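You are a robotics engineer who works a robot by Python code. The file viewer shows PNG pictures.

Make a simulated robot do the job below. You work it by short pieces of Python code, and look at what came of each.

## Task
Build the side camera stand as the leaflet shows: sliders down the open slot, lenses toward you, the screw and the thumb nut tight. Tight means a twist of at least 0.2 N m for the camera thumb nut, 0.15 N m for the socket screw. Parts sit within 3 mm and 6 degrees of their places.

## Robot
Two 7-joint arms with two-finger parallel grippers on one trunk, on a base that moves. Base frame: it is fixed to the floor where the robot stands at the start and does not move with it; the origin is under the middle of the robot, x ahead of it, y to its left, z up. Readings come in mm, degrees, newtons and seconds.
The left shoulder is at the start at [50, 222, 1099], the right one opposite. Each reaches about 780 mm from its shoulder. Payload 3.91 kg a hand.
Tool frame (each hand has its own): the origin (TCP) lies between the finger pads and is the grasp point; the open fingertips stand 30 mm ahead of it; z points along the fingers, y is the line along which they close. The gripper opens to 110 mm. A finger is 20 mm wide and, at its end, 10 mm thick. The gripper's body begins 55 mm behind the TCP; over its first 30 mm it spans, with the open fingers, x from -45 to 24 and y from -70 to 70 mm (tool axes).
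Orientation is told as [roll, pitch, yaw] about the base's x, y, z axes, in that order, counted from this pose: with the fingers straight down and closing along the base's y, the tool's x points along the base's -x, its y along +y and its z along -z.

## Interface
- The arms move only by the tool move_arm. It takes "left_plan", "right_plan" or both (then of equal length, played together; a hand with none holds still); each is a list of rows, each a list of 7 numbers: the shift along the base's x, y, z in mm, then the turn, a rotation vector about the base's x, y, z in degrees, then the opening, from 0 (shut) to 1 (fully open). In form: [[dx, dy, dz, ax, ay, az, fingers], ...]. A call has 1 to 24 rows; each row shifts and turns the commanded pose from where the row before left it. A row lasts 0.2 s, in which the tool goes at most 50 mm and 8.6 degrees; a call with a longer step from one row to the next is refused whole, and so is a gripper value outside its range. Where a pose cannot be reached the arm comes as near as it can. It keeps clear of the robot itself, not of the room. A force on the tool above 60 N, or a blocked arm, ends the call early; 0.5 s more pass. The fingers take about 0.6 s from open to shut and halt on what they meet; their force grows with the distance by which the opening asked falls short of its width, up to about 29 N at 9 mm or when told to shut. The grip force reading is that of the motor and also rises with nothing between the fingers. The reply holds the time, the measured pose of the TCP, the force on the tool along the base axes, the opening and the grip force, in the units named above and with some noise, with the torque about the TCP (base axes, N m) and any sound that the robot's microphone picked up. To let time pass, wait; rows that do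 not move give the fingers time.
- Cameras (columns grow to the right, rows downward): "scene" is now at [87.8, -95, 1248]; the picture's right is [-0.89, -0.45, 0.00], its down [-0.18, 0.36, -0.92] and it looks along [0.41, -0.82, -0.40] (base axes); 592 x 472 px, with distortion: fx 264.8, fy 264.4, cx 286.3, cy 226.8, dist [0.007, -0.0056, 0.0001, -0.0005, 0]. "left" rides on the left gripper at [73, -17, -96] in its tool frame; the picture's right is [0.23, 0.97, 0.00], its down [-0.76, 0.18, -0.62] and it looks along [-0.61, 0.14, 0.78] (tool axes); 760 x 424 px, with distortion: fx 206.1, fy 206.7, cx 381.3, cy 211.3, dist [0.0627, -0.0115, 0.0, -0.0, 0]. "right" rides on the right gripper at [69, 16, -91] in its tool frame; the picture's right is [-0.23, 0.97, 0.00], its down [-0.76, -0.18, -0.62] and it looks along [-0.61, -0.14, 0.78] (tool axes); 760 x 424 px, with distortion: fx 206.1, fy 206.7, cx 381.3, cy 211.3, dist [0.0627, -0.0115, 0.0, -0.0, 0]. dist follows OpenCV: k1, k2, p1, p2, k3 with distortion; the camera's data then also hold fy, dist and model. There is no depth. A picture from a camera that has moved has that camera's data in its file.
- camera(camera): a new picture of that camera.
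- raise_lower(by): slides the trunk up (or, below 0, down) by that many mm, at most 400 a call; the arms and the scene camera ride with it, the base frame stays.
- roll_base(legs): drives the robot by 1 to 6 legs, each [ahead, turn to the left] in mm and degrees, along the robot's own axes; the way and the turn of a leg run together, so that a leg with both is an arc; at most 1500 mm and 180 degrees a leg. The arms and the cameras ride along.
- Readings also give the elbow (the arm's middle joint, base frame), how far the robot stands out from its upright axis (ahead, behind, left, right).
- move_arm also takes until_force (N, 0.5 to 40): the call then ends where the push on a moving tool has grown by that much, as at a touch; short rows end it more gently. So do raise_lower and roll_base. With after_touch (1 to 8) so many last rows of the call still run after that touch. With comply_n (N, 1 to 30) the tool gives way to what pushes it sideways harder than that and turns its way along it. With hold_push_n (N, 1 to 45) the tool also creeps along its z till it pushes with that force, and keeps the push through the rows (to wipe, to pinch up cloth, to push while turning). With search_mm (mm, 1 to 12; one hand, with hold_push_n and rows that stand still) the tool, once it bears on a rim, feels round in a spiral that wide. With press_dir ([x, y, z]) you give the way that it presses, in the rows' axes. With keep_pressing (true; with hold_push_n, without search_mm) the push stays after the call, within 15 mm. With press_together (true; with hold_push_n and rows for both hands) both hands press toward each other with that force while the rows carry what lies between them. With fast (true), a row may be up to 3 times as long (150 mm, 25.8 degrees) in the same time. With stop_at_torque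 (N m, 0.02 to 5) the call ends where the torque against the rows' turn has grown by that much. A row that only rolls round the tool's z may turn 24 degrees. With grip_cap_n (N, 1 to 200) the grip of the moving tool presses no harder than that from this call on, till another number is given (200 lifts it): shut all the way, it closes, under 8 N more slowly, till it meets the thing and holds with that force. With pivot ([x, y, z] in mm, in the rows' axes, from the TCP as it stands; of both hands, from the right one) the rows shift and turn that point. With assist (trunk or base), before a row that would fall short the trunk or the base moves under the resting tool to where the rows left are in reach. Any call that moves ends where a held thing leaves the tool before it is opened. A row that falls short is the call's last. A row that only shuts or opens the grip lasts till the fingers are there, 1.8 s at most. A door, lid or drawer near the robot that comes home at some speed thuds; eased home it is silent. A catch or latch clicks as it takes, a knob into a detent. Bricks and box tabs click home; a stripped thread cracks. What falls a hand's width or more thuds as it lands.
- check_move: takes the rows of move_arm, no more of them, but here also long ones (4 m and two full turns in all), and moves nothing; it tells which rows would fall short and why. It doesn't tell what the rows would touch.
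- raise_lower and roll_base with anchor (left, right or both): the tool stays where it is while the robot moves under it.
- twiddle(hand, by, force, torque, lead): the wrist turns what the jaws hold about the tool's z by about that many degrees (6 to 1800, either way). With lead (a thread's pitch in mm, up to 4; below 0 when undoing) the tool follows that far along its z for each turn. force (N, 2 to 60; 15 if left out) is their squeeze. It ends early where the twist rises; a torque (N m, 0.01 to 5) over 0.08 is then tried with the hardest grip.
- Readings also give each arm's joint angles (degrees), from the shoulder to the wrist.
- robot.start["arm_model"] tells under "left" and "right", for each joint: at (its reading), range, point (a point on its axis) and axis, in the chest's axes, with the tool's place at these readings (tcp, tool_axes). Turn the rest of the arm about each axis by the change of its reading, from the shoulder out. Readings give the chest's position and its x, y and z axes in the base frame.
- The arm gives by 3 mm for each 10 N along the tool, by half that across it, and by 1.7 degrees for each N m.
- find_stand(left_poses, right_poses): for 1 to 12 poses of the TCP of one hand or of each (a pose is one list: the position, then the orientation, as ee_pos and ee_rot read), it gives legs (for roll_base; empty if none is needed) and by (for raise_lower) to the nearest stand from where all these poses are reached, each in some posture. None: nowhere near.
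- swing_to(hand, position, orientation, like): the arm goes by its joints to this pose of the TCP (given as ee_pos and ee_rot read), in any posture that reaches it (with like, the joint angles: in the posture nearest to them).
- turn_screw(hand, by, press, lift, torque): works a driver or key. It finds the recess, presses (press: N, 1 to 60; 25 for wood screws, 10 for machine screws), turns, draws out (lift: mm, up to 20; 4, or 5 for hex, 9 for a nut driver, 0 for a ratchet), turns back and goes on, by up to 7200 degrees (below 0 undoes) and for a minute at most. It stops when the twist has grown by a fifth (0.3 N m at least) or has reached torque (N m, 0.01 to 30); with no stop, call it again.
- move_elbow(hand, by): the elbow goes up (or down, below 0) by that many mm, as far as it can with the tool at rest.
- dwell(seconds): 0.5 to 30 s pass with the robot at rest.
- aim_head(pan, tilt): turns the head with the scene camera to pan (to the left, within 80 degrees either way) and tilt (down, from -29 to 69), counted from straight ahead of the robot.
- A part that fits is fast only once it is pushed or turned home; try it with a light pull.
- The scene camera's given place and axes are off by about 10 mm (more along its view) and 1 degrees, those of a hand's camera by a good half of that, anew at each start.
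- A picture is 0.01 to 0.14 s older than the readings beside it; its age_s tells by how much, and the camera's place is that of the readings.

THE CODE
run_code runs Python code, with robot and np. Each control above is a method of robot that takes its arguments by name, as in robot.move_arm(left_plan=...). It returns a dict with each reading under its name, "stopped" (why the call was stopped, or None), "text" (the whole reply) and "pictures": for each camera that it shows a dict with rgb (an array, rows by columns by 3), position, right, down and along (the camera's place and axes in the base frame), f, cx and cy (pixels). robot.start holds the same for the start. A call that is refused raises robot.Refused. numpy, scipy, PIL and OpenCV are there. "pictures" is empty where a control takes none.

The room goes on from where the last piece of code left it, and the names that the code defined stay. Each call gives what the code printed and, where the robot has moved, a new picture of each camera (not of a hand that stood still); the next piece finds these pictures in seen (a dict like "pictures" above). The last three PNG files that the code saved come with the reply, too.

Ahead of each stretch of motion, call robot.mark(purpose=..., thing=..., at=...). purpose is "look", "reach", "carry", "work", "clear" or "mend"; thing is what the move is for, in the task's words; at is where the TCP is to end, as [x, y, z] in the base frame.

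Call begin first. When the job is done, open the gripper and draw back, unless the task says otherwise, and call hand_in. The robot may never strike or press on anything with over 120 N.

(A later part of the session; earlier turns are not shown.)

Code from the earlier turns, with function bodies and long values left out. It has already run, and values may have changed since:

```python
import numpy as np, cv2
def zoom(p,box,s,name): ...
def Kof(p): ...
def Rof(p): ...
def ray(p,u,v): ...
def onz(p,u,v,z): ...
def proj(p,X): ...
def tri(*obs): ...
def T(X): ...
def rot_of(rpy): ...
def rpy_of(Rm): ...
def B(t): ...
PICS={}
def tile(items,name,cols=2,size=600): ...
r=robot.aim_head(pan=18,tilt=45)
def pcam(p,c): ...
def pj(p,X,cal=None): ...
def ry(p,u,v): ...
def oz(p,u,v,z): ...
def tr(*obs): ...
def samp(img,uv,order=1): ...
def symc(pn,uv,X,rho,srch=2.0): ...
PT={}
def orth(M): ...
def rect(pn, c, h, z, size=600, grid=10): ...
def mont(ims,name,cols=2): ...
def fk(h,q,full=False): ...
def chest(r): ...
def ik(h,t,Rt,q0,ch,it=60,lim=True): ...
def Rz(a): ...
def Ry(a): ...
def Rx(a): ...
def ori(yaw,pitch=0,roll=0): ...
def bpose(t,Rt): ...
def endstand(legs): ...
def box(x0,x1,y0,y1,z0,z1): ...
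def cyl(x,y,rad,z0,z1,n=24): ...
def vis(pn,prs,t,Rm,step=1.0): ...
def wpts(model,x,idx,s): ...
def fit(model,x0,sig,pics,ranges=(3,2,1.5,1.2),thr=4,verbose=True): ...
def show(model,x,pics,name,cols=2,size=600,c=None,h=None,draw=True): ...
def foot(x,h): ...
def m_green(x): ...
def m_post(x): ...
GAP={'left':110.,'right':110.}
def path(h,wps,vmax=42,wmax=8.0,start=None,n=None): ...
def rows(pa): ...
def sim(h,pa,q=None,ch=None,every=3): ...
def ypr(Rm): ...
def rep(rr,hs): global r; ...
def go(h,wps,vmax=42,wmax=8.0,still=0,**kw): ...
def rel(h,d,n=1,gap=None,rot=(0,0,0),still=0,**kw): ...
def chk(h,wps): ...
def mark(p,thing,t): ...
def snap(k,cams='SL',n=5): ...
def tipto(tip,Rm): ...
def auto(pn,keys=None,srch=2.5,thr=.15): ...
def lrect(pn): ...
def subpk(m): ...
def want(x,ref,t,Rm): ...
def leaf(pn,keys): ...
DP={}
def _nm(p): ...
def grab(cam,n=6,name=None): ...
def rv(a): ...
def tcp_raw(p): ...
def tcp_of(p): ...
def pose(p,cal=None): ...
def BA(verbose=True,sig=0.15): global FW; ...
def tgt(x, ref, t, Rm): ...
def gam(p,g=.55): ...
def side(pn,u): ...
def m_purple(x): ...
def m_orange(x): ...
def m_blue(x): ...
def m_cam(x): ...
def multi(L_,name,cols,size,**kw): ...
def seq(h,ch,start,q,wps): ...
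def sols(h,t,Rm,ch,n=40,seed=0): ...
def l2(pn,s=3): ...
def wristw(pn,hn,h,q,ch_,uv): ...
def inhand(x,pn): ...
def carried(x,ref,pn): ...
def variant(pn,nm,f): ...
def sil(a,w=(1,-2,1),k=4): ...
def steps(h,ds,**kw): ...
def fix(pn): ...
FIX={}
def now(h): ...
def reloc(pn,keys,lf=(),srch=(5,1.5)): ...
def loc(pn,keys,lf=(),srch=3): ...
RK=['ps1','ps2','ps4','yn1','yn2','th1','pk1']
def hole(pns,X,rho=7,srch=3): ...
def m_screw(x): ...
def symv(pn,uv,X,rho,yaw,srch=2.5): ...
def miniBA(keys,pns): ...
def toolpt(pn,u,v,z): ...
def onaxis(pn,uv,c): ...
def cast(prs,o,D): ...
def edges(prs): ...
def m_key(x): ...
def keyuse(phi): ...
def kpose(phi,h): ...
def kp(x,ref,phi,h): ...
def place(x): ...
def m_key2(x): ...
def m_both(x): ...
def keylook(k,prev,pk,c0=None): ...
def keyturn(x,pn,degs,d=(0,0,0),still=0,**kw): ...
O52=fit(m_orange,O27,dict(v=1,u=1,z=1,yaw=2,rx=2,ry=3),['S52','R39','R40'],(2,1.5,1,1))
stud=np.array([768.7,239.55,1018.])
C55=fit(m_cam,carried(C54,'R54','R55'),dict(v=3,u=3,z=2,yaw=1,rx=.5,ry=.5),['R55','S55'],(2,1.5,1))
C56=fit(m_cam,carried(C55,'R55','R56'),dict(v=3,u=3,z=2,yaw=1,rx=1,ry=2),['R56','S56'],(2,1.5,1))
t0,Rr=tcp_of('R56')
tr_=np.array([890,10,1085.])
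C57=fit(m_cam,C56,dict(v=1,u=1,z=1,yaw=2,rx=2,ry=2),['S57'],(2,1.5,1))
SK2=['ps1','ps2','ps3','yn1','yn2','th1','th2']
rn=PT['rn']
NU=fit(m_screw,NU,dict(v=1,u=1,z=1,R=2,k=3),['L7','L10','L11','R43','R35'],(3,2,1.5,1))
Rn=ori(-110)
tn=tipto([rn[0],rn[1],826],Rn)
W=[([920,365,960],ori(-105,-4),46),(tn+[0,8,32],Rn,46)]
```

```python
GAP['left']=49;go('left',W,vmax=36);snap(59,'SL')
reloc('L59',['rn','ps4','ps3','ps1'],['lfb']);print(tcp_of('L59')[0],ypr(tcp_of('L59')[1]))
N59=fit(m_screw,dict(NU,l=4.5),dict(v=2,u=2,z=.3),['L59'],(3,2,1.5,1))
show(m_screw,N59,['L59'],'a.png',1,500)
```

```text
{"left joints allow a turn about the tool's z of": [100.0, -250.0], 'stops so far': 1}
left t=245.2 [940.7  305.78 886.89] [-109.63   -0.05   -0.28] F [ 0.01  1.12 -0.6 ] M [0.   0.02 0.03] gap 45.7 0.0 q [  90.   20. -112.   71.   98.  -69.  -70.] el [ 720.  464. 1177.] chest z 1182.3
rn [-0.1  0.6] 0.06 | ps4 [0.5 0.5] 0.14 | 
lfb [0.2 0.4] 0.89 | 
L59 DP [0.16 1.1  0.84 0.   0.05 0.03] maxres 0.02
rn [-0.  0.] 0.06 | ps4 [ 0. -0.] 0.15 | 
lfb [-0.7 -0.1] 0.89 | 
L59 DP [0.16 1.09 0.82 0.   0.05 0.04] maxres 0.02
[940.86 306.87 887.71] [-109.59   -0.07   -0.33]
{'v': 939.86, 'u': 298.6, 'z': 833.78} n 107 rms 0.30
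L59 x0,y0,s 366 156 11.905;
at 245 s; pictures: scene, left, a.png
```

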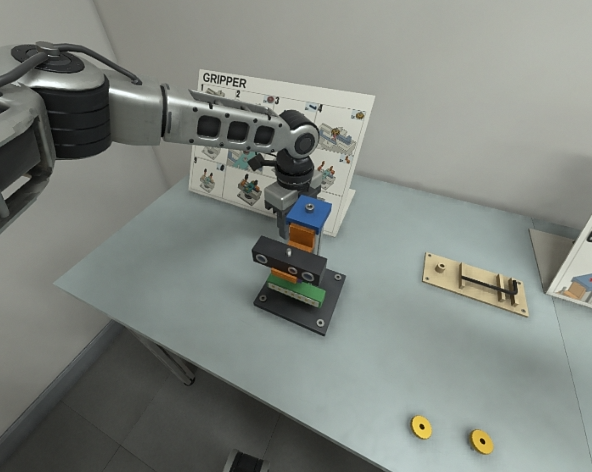

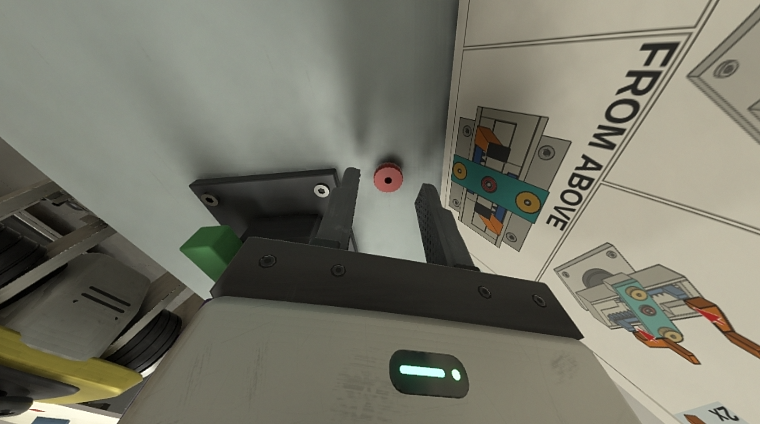

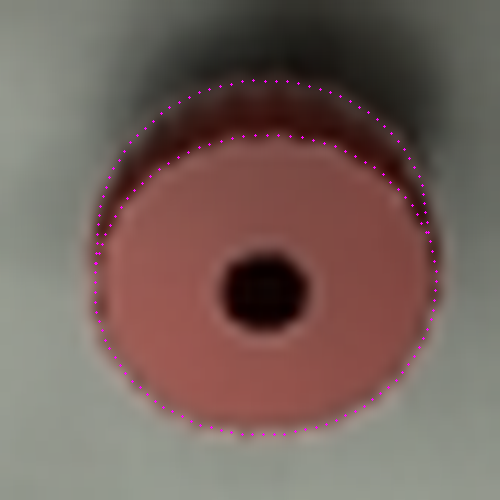

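```python
print(N59, stud)
print(now('left'))
tile([(gam(PICS['L59'],.7),(380,212),210)],'a.png',1,700)
```

```text
{'v': 939.8582335493402, 'u': 298.6032320479443, 'z': 833.7844840975337, 'yaw': 0, 'R': 12.53107501814302, 'k': 8.5034883158074, 'r': 6, 'l': 4.5} [ 768.7   239.55 1018.  ]
(array([940.7 , 305.78, 886.89]), array([[ 0.34,  0.94, -0.  ],
       [ 0.94, -0.34,  0.  ],
       [-0.  , -0.  , -1.  ]]))
at 245 s; pictures: a.png
```

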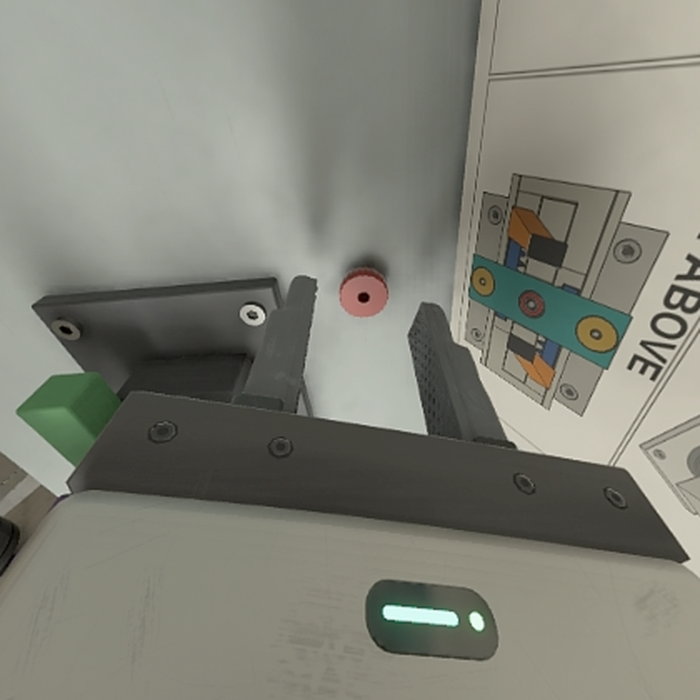

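```python
grab('scene',5,'S59')
tile([(gam(PICS['S59'],.8),(296,236),235)],'a.png',1,900)
Rn=ori(-110)
wps=[(tipto([939.86,298.6,824.5],Rn),Rn,42)]
print(chk('left',wps))
```

```text
every row is in reach
None
at 245 s; pictures: scene, a.png
```

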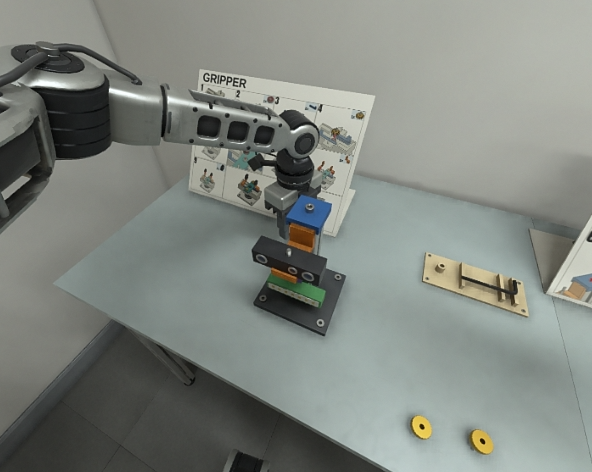

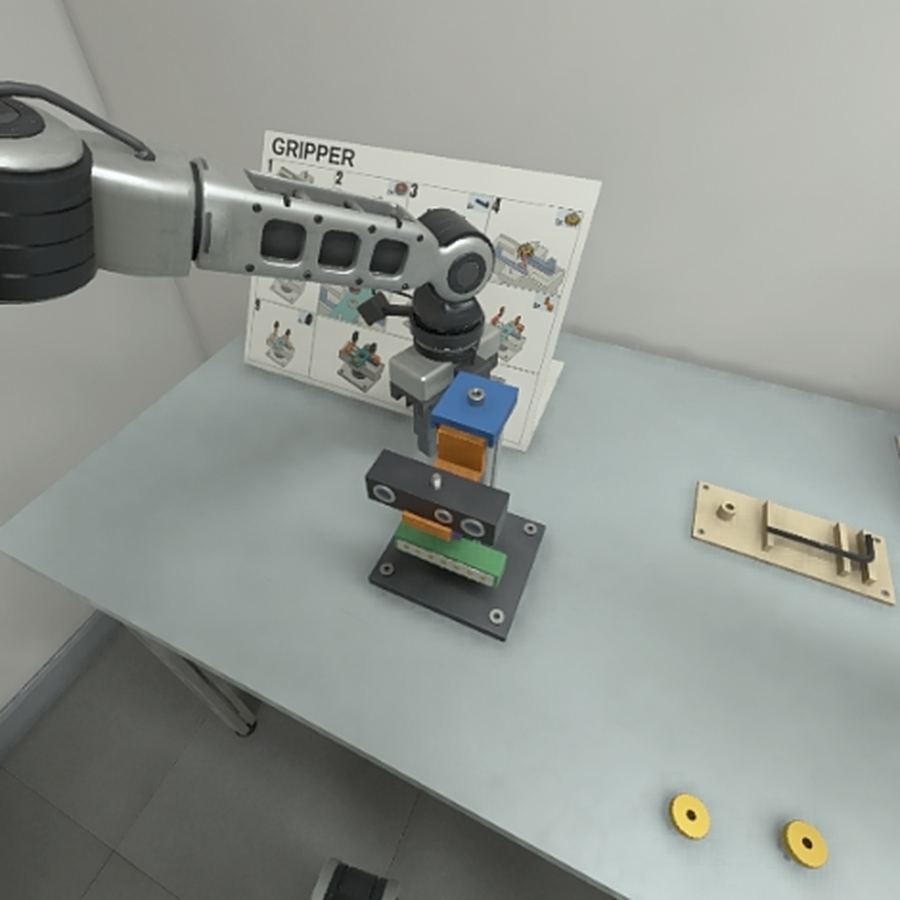

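```python
fix('L59')
mark('reach','camera thumb nut',wps[0][0])
go('left',wps,vmax=12,until_force=6)
snap(60,'SL')
reloc('L60',['ps1','ps2','ps3','ps4'],['lfa','lf9','lfb','lf8'])
print(tcp_of('L60')[0],ypr(tcp_of('L60')[1]))
show(m_screw,N59,['L60'],'a.png',1,700,c=[939.86,298.6,830],h=40)
```

```text
{"left joints allow a turn about the tool's z of": [100.0, -240.0], 'stops so far': 1}
left t=247.1 [939.55 299.52 854.  ] [-110.12    0.34    0.1 ] F [ 0.04 -0.13 -0.8 ] M [-0.02 -0.01  0.01] gap 42.7 0.1 q [  86.   19. -113.   69.   95.  -66.  -69.] el [ 725.  455. 1157.] chest z 1182.3
ps4 [ 0.9 -0.9] 0.08 | 
lfa [-12 -12] 0 | lf9 [-12 -12] 0 | lfb [-1.2 -0.2] 0.82 | lf8 [-12 -12] 0 | 
L60 DP [-0.52 -0.1   0.59 -0.03  0.08  0.09] maxres 0.01
ps4 [ 0. -0.] 0.08 | 
lfa [-12 -12] 0 | lf9 [-12 -12] 0 | lfb [-0.8 -0. ] 0.82 | lf8 [-12 -12] 0 | 
L60 DP [-0.54 -0.12  0.56 -0.03  0.08  0.09] maxres 0.01
[939.02 299.4  854.56] [-110.03    0.29    0.04]
L60 x0,y0,s 334 136 6.364;
at 247 s; pictures: scene, left, a.png
```

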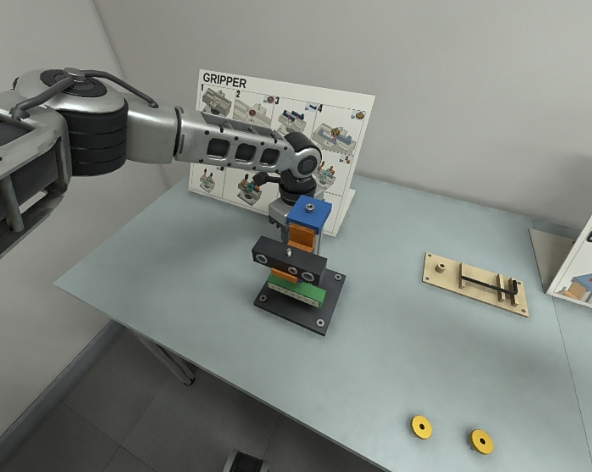

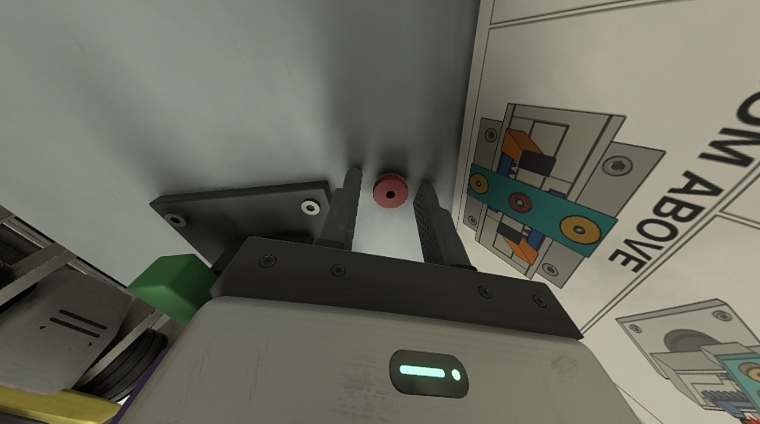

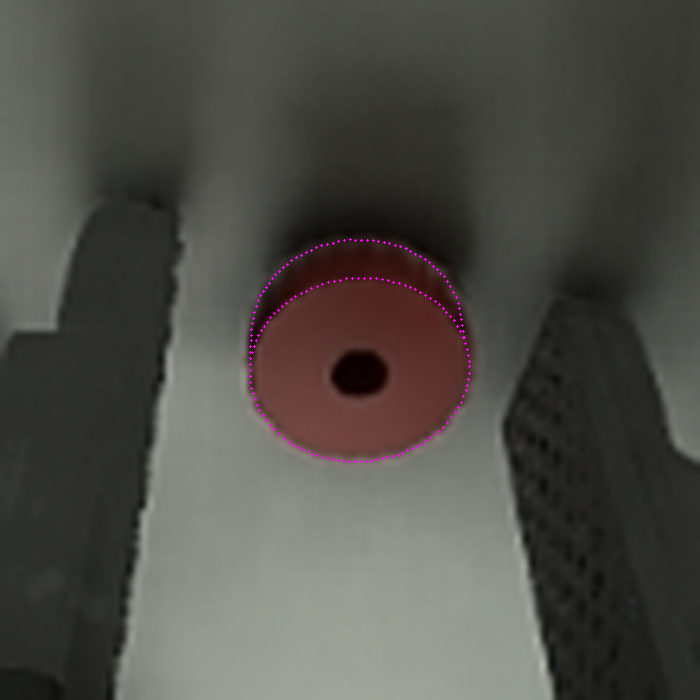

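```python
rel('left',[0,0,0],gap=0)
snap(61,'L')
reloc('L61',['ps1','ps2','ps3','ps4'],[])
N61=fit(m_screw,dict(N59,rx=0,ry=0),dict(v=2,u=2,z=.4,rx=1,ry=1),['L61'])
inhand(N61,'L61')
show(m_screw,N61,['L61'],'a.png',1,700,c=[939.86,298.6,830],h=30)
Rs=ori(20)
wps=[([935,312,900],ori(-110),0),([925,350,985],ori(-105),0),([885,345,1070],ori(-75),0),([810,290,1095],ori(-25),0),(tipto([768.7,239.5,1018+4+14],Rs),Rs,0)]
chk('left',wps)
sim('left',path('left',wps))
```

```text
{'left_mean force': [-0.13, 0.08, -0.03], 'right_mean force': [-0.15, -0.05, -0.17], "left joints allow a turn about the tool's z of": [100.0, -240.0], 'stops so far': 1}
left t=247.7 [938.84 298.4  853.75] [-110.27    0.11    0.29] F [-0.4   0.32 -0.4 ] M [-0.03  0.   -0.01] gap 24.7 29.5 q [  86.   19. -113.   70.   95.  -66.  -70.] el [ 723.  457. 1157.] chest z 1182.2
ps4 [0.3 0.1] 0.08 | 
L61 DP [-0.18  0.12  0.01  0.    0.   -0.  ] maxres 0.00
ps4 [0. 0.] 0.08 | 
L61 DP [-0.18  0.12  0.01  0.    0.   -0.  ] maxres 0.00
{'v': 938.84, 'u': 298.72, 'z': 834.15, 'rx': 1.34, 'ry': -0.44} n 97 rms 0.25
tip in part [ -0.09  -0.44 -10.38] tool y in part [ 53.75 -19.86   0.34] tool z [ -0.13  -1.34 -57.28]
L61 x0,y0,s 349 149 8.537; 
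every row is in reach
0 [939. 298. 854.] [  86.   19. -112.   70.   94.  -67.  -69.] err 0.0 elbow [ 724.  458. 1154.]
3 [930. 336. 947.] [  95.   28. -106.   79.   97.  -77.  -68.] err 0.0 elbow [ 702.  500. 1199.]
6 [ 907.  348. 1039.] [ 104.   34. -102.   86.  102.  -87.  -49.] err 0.0 elbow [ 677.  523. 1241.]
9 [ 872.  341. 1077.] [ 110.   38. -101.   95.  105.  -90.  -20.] err 0.0 elbow [ 659.  535. 1261.]
12 [ 835.  314. 1091.] [ 113.   38. -100.  104.  108.  -90.   11.] err 0.0 elbow [ 652.  537. 1275.]
15 [ 805.  285. 1095.] [ 116.   37. -100.  110.  111.  -88.   42.] err 0.0 elbow [ 652.  530. 1288.]
18 [ 782.  259. 1083.] [ 117.   34. -102.  115.  112.  -84.   72.] err 0.0 elbow [ 659.  519. 1295.]
21 [ 769.  240. 1066.] [ 116.   31. -103.  118.  110.  -81.   93.] err 0.0 elbow [ 669.  508. 1295.]
at 248 s; pictures: scene, left, a.png
```

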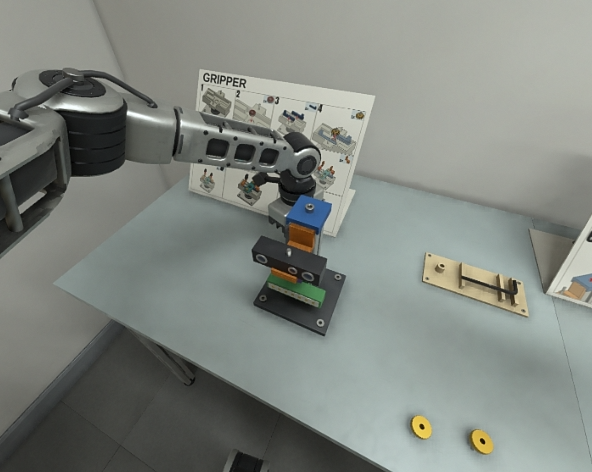

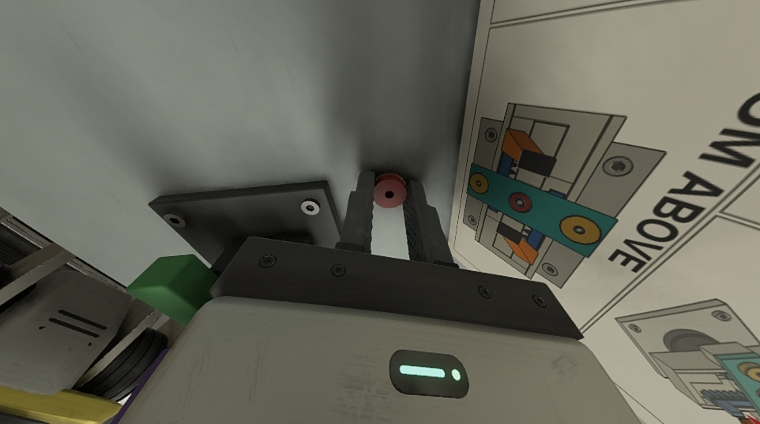

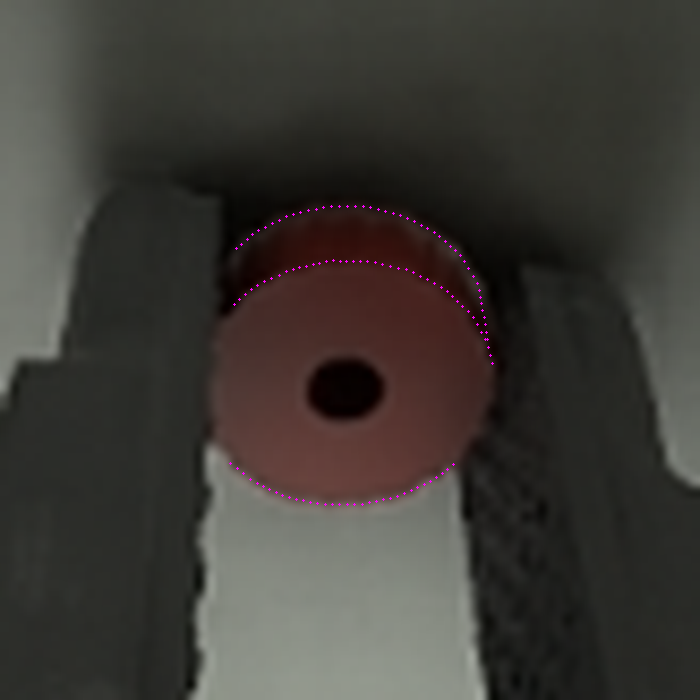

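```python
Rs=ori(15)
wps=[([935,312,900],ori(-110),0),([925,350,985],ori(-105),0),([885,345,1062],ori(-78),0),([812,292,1083],ori(-28),0),([768.7,239.5,1080],Rs,0)]
chk('left',wps)
mark('carry','camera thumb nut',[768.7,239.5,1051])
go('left',wps)
snap(62,'SL')
reloc('L62',['ps1','ps2','ps3','ps4','yn1','yn2','pk1'],['lfa','lf9','lfb','lf8'])
loc('S62',['ps1','ps2','ps3','yn1','yn2'],['lfa','lf9','lf1','lf4'])
print(tcp_of('L62')[0],ypr(tcp_of('L62')[1]))
N62=carried(N61,'L61','L62')
show(m_cam,C57,['L62','S62'],'a.png',2,700)
```

```text
every row is in reach
{"left joints allow a turn about the tool's z of": [260.0, -120.0], 'stops so far': 1}
left t=252.0 [ 770.14  240.02 1081.62] [15.24 -0.07  0.12] F [ 0.04 -0.58  0.1 ] M [-0.02 -0.01  0.02] gap 24.7 29.1 q [ 129.   28. -114.  117.  119.  -73.   83.] el [ 646.  491. 1347.] chest z 1181.8
ps1 [-0.3  1. ] 0.11 | ps2 [-0.1  1.2] 0.02 | ps3 [-0.2  0.8] 0.02 | 
lfa [-12  -7] 0 | lf9 [12 -7] 0 | lfb [-12  10] 0 | lf8 [-12   6] 0 | 
L62 DP [-1.04 -0.35 -0.12 -0.01  0.11  0.06] maxres 0.06
ps1 [ 0. -0.] 0.1 | ps2 [0.  0.1] 0.02 | ps3 [-0.1 -0. ] 0.02 | 
lfa [-12  -5] 0 | lf9 [12 -5] 0 | lfb [-12  11] 0 | lf8 [-12   7] 0 | 
L62 DP [-1.04 -0.35 -0.12 -0.01  0.11  0.07] maxres 0.06
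ps1 [-0.1 -0.4] 0.03 | ps2 [-0.1 -0.3] 0.04 | ps3 [-0.1 -0.3] 0.06 | yn1 [-0.3 -0.6] 0.01 | yn2 [-0.2 -0.5] 0.01 | 
lfa [-0.2 -0.4] 0.99 | lf9 [-0.3 -0.4] 0.99 | lf1 [ 0.  -0.2] 0.99 | lf4 [12 12] 0 | 
S62 DP [-0.5  -0.35 -0.08 -0.   -0.    0.  ] maxres 0.13
[ 769.09  239.67 1081.51] [15.3   0.04  0.14]
pred [ 768.87  239.65 1061.89] [125.58  -0.27   1.33]
L62 x0,y0,s 317 79 5.147; S62 x0,y0,s 240 211 7.143;
at 252 s; pictures: scene, left, a.png
```

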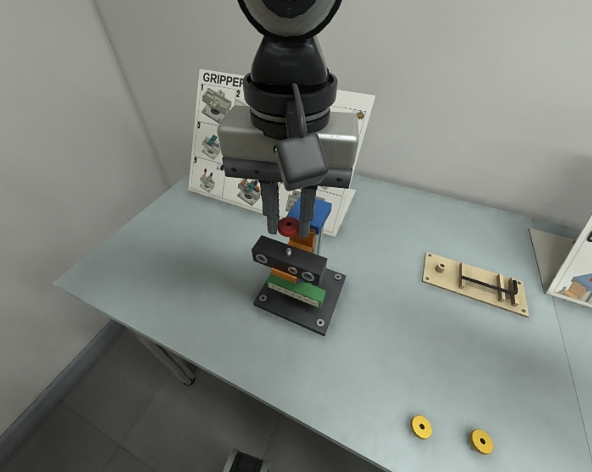

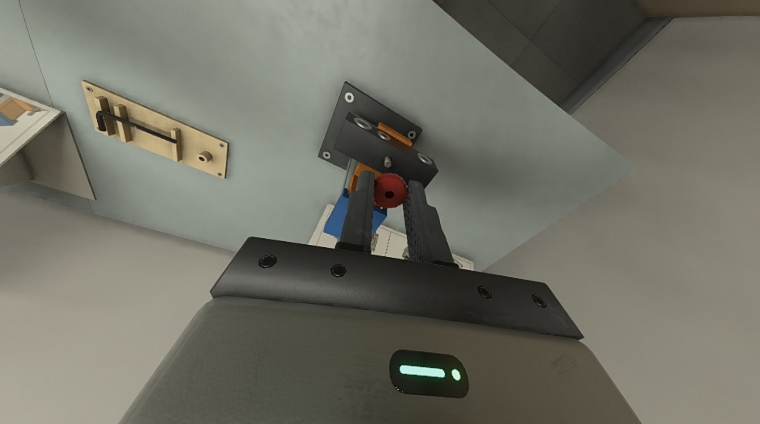

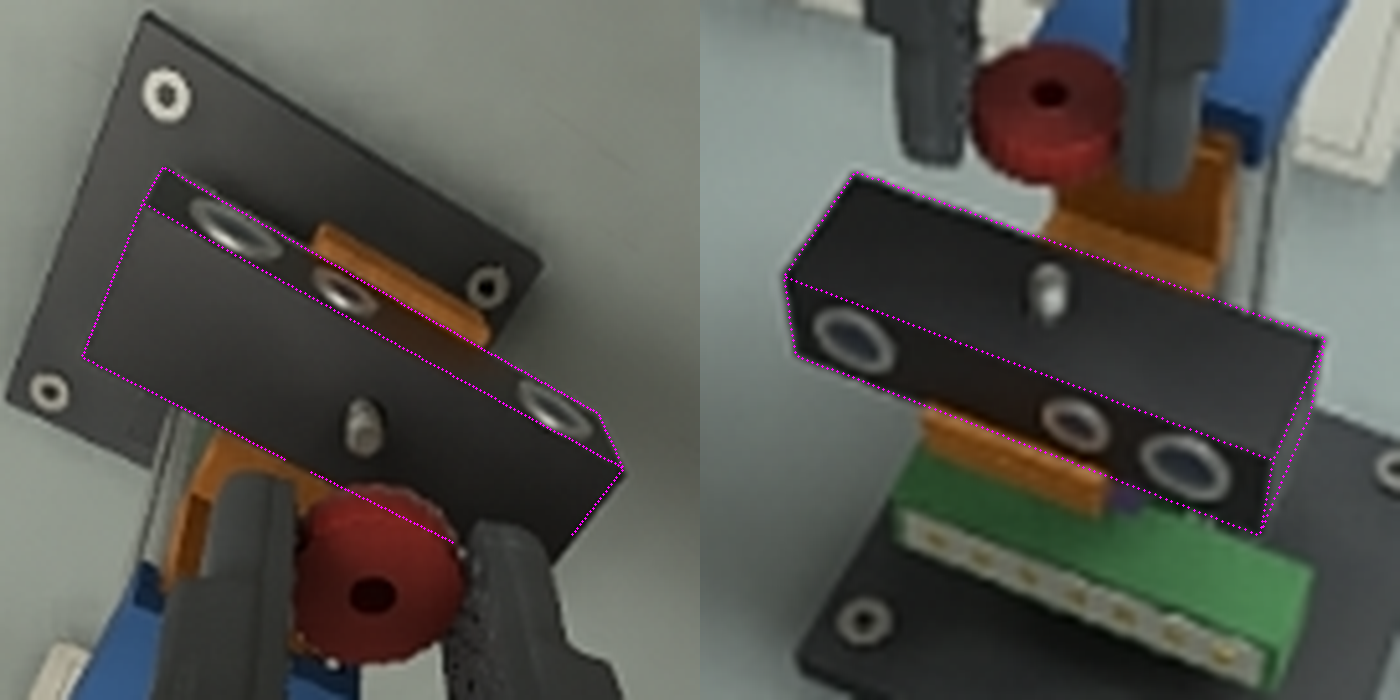

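```python
N62=fit(m_screw,dict(N62,yaw=0,rx=0,ry=0),dict(v=1,u=1,z=1,rx=1,ry=1),['L62','S62'],ranges=(1.5,1.2))
inhand(N62,'L62')
show(m_screw,N62,['L62','S62'],'a.png',2,600,c=[768.8,239.6,1058],h=24)
ST=dict(v=768.7,u=239.55,z=1018.,yaw=0,R=1.9,k=1.2,r=3,l=9.3)
show(m_screw,ST,['L62','S62'],'b.png',2,600,c=[768.8,239.6,1013],h=14)
show(m_screw,ST,['L62','S62'],'c.png',2,600,c=[768.8,239.6,1013],h=14,draw=False)
```

```text
{'v': 769.26, 'u': 240.19, 'z': 1060.56, 'rx': 0.14, 'ry': -0.12} n 131 rms 0.30
tip in part [-0.22 -0.48 -9.05] tool y in part [-15.12  55.27   0.04] tool z [ -0.19  -0.01 -57.3 ]
L62 x0,y0,s 359 162 10.345; S62 x0,y0,s 269 206 15.789; 
L62 x0,y0,s 373 149 21.429; S62 x0,y0,s 278 239 30.0; 
L62 x0,y0,s 373 149 21.429; S62 x0,y0,s 278 239 30.0;
at 252 s; pictures: a.png, b.png, c.png
```

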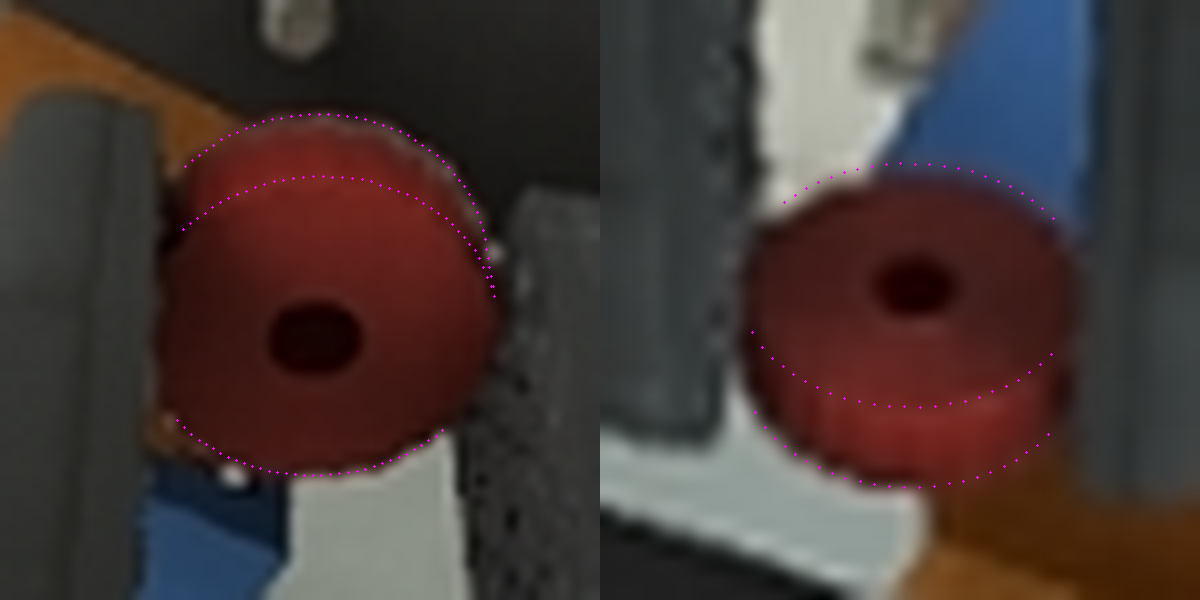

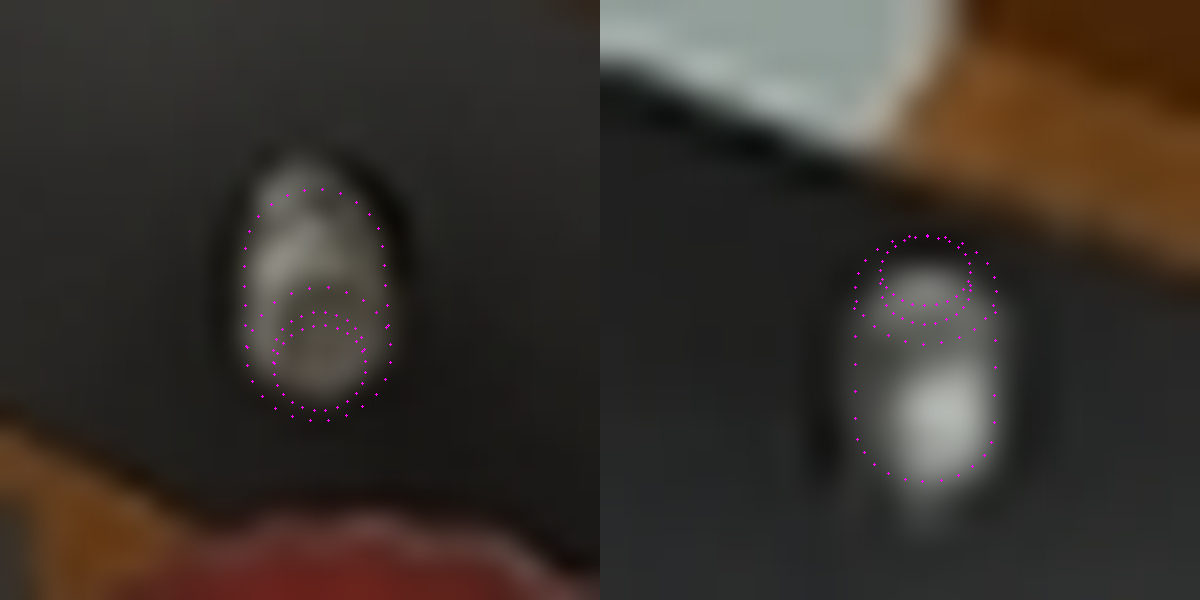

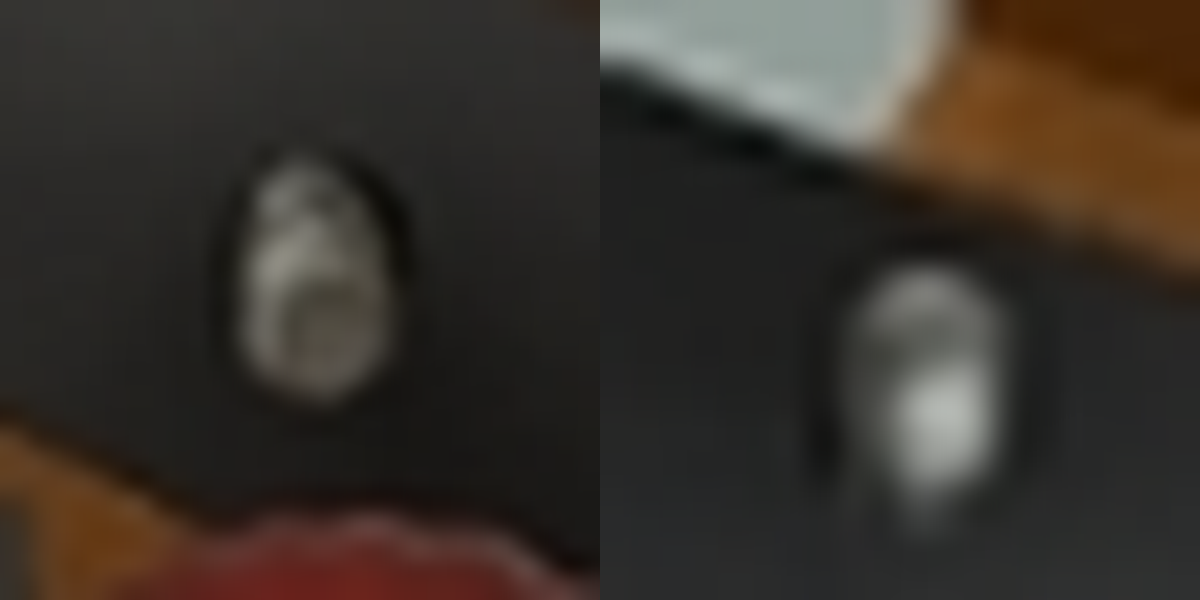

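```python
steps('left',[[-.2,-.2,-12],[-.2,-.2,-10],[0,0,-6]],until_force=3)
snap(63,'SL')
reloc('L63',['ps1','ps2','ps3','ps4','yn1','yn2','pk1'],[])
loc('S63',['ps1','ps2','ps3','yn1','yn2'],['lfa','lf9','lf1'])
print(tcp_of('L63')[0],ypr(tcp_of('L63')[1]))
N63=carried(N62,'L62','L63')
N63=fit(m_screw,dict(N63,yaw=0,rx=0,ry=0),dict(v=1,u=1,z=1,rx=1,ry=1),['L63','S63'],ranges=(1.5,1.2))
for p in ['L62','S62','L63','S63']: fit(m_cam,C57,dict(v=1,u=1,yaw=1),[p],ranges=(1.5,1.2))
show(m_screw,N63,['L63','S63'],'a.png',2,600,c=[768.8,239.6,1025],h=30)
```

```text
{"left joints allow a turn about the tool's z of": [260.0, -110.0], 'stops so far': 1}
left t=253.6 [ 769.94  239.76 1053.91] [15.13 -0.07  0.09] F [0.76 0.17 0.  ] M [ 0.02  0.02 -0.03] gap 24.7 28.7 q [ 127.   27. -117.  119.  116.  -69.   84.] el [ 658.  491. 1342.] chest z 1181.8
ps1 [-0.4  1. ] 0.02 | ps2 [-0.4  1.3] 0.02 | ps3 [-0.4  0.9] 0.11 | 
L63 DP [-1.21 -0.21 -0.46  0.03  0.08  0.04] maxres 0.09
ps1 [ 0.1 -0. ] 0.02 | ps2 [0.  0.1] 0.02 | ps3 [-0.1 -0.1] 0.11 | 
L63 DP [-1.2  -0.21 -0.45  0.03  0.09  0.04] maxres 0.09
ps1 [-0.2 -0.4] 0.04 | ps2 [-0.1 -0.3] 0.05 | ps3 [-0.1 -0.3] 0.09 | yn1 [-0.3 -0.6] 0.01 | yn2 [-0.3 -0.6] 0.01 | 
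lfa [12  6] 0 | lf9 [-0.2 -0.5] 0.99 | lf1 [ 0.2 -0.3] 0.99 | 
S63 DP [-0.58 -0.37 -0.13 -0.   -0.01  0.  ] maxres 0.13
[ 768.73  239.55 1053.46] [15.17  0.01  0.14]
pred [ 768.91  240.08 1032.51] [-0.13 -0.15  0.15]
{'v': 768.75, 'u': 239.86, 'z': 1032.78, 'rx': 0.85, 'ry': -0.1} n 138 rms 0.29
{'v': 768.93, 'u': 239.53, 'yaw': 0.37} n 307 rms 0.34
{'v': 768.64, 'u': 239.42, 'yaw': 0.54} n 264 rms 0.24
{'v': 768.92, 'u': 239.35, 'yaw': 0.33} n 310 rms 0.26
{'v': 768.71, 'u': 239.42, 'yaw': 0.49} n 206 rms 0.24
L63 x0,y0,s 352 151 8.333; S63 x0,y0,s 266 221 13.636;
at 254 s; pictures: scene, left, a.png
```

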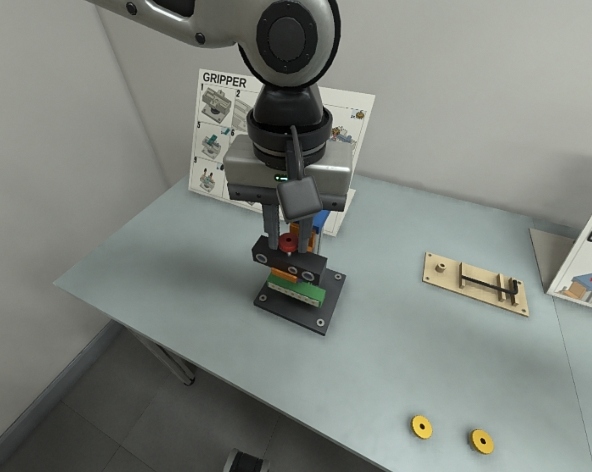

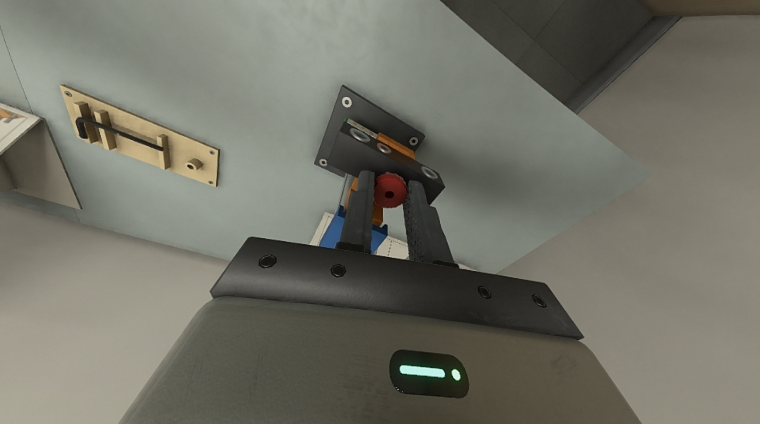

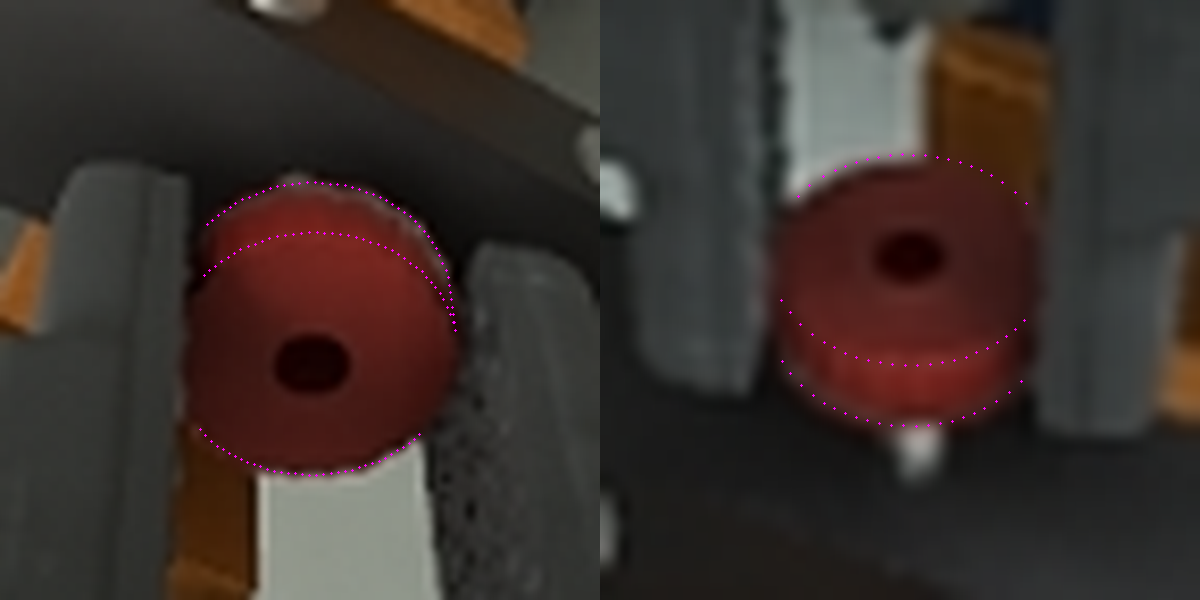

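```python
steps('left',[[0,-.2,-1.5]]+[[0,0,-1]]*8,until_force=3)
snap(64,'SL')
reloc('L64',['ps1','ps2','ps3','ps4'],[])
print(tcp_of('L64')[0],ypr(tcp_of('L64')[1]))
N64=carried(N63,'L63','L64')
DP['S64']=DP['S63']
show(m_screw,N64,['L64','S64'],'a.png',2,600,c=[768.8,239.6,1025],h=30)
```

```text
STOPPED stopped in row 9 (left hand): the force on the tool changed by as much as was asked; the commanded pose now lies on the row's line, as far along as the tool got
{"left joints allow a turn about the tool's z of": [260.0, -110.0], 'stops so far': 1, 'stopped in row 9 (left hand)': "the force on the tool changed by as much as was asked; the commanded pose now lies on the row's line, as far along as the tool got"}
left t=255.8 [ 768.17  240.21 1046.86] [15.05 -0.1   0.1 ] F [-0.21  0.9  -0.1 ] M [ 0.03 -0.03  0.02] gap 24.7 29.1 q [ 126.   27. -117.  119.  115.  -68.   85.] el [ 660.  486. 1336.] chest z 1181.8
ps1 [0.5 0.5] 0.07 | ps2 [0.5 0.5] 0.05 | ps3 [0.  0.3] 0.1 | 
L64 DP [-0.02 -0.83 -0.94  0.02  0.02  0.15] maxres 0.14
ps1 [ 0.1 -0.1] 0.07 | ps2 [0.1 0.1] 0.05 | ps3 [-0.1 -0.1] 0.1 | 
L64 DP [-0.02 -0.84 -0.94  0.03  0.02  0.15] maxres 0.15
[ 768.15  239.37 1045.92] [15.2  -0.09  0.13]
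pred [ 768.2   239.68 1025.24] [ 0.03 -0.19  0.86]
L64 x0,y0,s 351 157 8.108; S64 x0,y0,s 266 221 13.636;
at 256 s; pictures: scene, left, a.png
```

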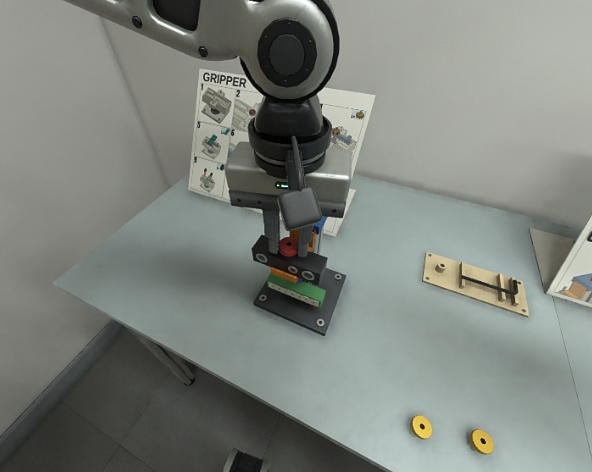

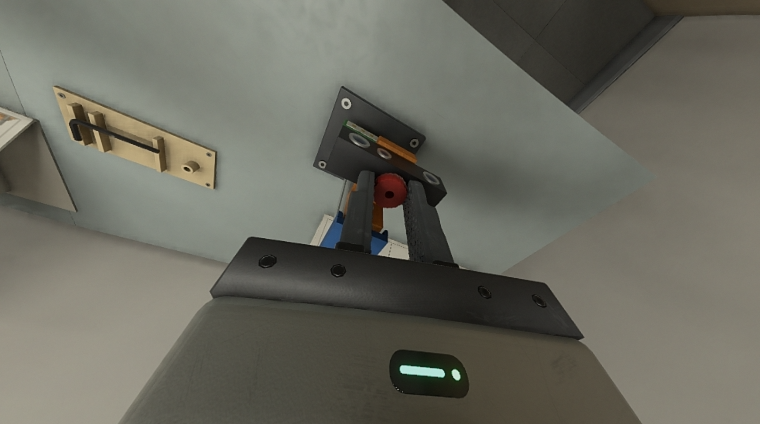

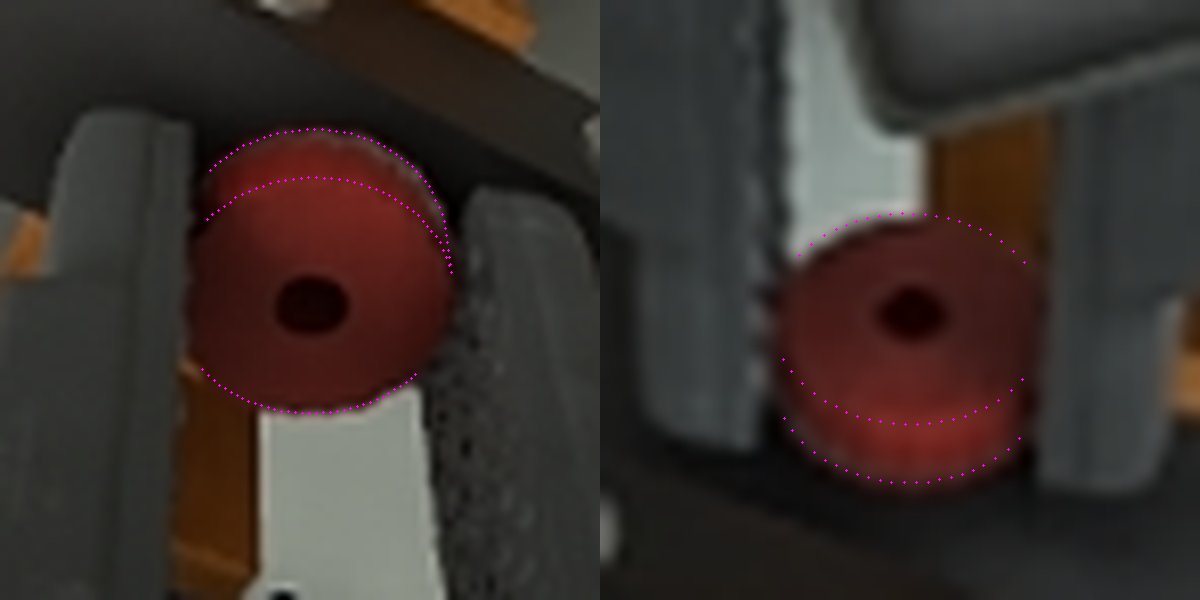

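```python
mark('work','camera thumb nut',[768.7,239.5,1041.5])
zt=now('left')[1][:,2]
zt=np.array([0,0,-1.])
rr=steps('left',[[0,0,0,*(16*zt)]]*15,hold_push_n=3,stop_at_torque=0.12)
print(rr['text'][-600:])
snap(65,'SL')
loc('S65',['ps1','ps2','ps3','yn1','yn2'],['lf9','lf1'])
N65=fit(m_screw,dict(N64,yaw=0,rx=0,ry=0),dict(v=.5,u=.5,z=1),['S65'],ranges=(1.5,1.2))
show(m_screw,N65,['L65','S65'],'a.png',2,600,c=[768.8,239.6,1025],h=30)
```

```text
{"left joints allow a turn about the tool's z of": [20.0, -350.0], 'stops so far': 1}
left t=259.3 [ 768.39  240.29 1046.5 ] [134.71   0.33  -0.28] F [0.23 0.44 2.8 ] M [ 0.05 -0.05  0.02] gap 24.7 28.8 q [  99.   33.  -89.  119.  100.  -91. -148.] el [ 684.  519. 1227.] chest z 1181.8
1, -76.1]
right_wrist_force: [0.0, -0.3, 0.4]
right_moment: [-0.01, 0.03, -0.03]
right_finger_gap: 108.1
right_grasp_force: 0.0
right_joint angles: [96.6, 79.5, -77.1, 125.0, 102.2, -105.4, 70.3]
right_elbow: [-41.9, -750.8, 1194.6]
left joints allow a turn about the tool's z of: [20.0, -350.0]
trunk travel left (down, up): [-424.0, 59.0]
robot x, y, heading: [293.7, -345.2, -53.2]
stands out: [425.0, 293.0, 422.0, 575.0]
chest position: [294.9, -345.1, 1181.8]
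chest axes: [[0.6005, -0.7996, 0.0002], [0.7996, 0.6005, 0.0001], [-0.0002, 0.0001, 1.0]]
head pan, tilt: [14.9, 45.1]
stops so far: 1
ps1 [-0.1 -0.4] 0.06 | ps2 [-0.1 -0.3] 0.03 | ps3 [-0.1 -0.2] 0.12 | yn1 [-0.2 -0.5] 0.01 | yn2 [-0.2 -0.5] 0.01 | 
lf9 [-0.  -0.5] 0.98 | lf1 [ 0.2 -0.2] 0.99 | 
S65 DP [-0.5  -0.35 -0.11  0.   -0.01  0.01] maxres 0.13
Traceback (most recent call last):
  File "code113", line 8, in <module>
    N65=fit(m_screw,dict(N64,yaw=0,rx=0,ry=0),dict(v=.5,u=.5,z=1),['S65'],ranges=(1.5,1.2))
  File "code15", line 51, in fit
    so=least_squares(res,[x[k] for k in free],diff_step=None);x.update(zip(free,map(float,so.x)))
  File "code15", line 49, in res
    o=np.concatenate(out);o=np.sign(o)*np.sqrt(np.log1p(o*o))
ValueError: need at least one array to concatenate
at 259 s; pictures: scene, left
```

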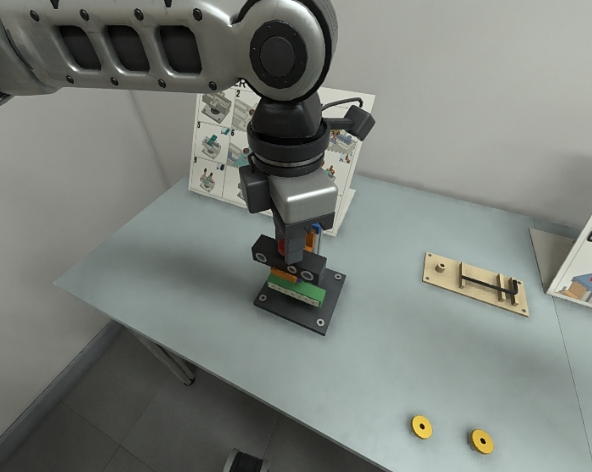

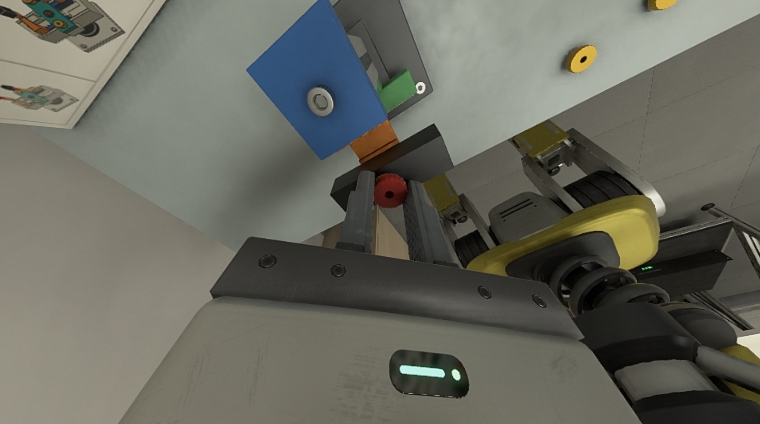

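```python
rr=robot.twiddle(hand='left',by=1800,force=15,torque=0.28,lead=1.0)
rep(rr,['left']);GAP['left']=rr['left_finger_gap']
print(rr['text'][:900])
snap(66,'SL')
tile([(gam(PICS['L66'],.7),(390,185),60),(gam(PICS['S66'],.7),(290,250),45)],'a.png',2,600)
```

```text
STOPPED the twist at the wrist rose to the torque asked for
{'left_mean force': [-0.87, -0.42, 0.41], 'right_mean force': [-0.03, -0.07, 0.04], 'stops so far': 1, 'fingers rolled': 1278.0, 'strokes': 11}
left t=321.9 [ 767.93  240.56 1047.35] [-68.34   0.28  -0.66] F [ 0.58 -0.41  0.2 ] M [ 0.01  0.   -0.03] gap 39.6 0.1 q [  76.   27.  -63.  118.   89. -114.   10.] el [ 696.  495. 1123.] chest z 1181.8
time: 321.9
left_ee_pos: [566.1, -573.0, 1047.6]
left_ee_rot: [-0.8, 0.2, -131.1]
left_wrist_force: [-0.1, -0.7, 0.2]
left_mean force: [-0.87, -0.42, 0.41]
left_moment: [0.01, -0.01, -0.03]
left_finger_gap: 39.6
left_grasp_force: 0.1
left_joint angles: [75.6, 27.3, -63.1, 118.5, 88.7, -113.7, 10.0]
left_elbow: [758.8, -391.5, 1123.0]
right_ee_pos: [232.1, -798.1, 1084.2]
right_ee_rot: [-0.3, -0.1, -76.1]
right_wrist_force: [0.8, 0.0, 0.0]
right_mean force: [-0.03, -0.07, 0.04]
right_moment: [0.03, 0.01, -0.02]
right_finger_gap: 108.1
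right_grasp_force: 0.0
right_joint angles: [96.7, 79.5, -77.1, 125.0, 102.2, -105.4, 70.3]
right_elbow: [-41.9, -750.8, 1194.6]
trunk travel left (down, up): [-424.0, 59.0]
robot x, y, heading: [293.7, -345.2, -53.2]
stands out: [405.0, 293.0, 410.0, 575.0]
chest position: [295.0, -345.2, 1181.8]
chest axes: [[0.6005, -0.7996, 0.0], [0.7996, 0.6005, 0.0001],
at 322 s; pictures: scene, left, a.png
```

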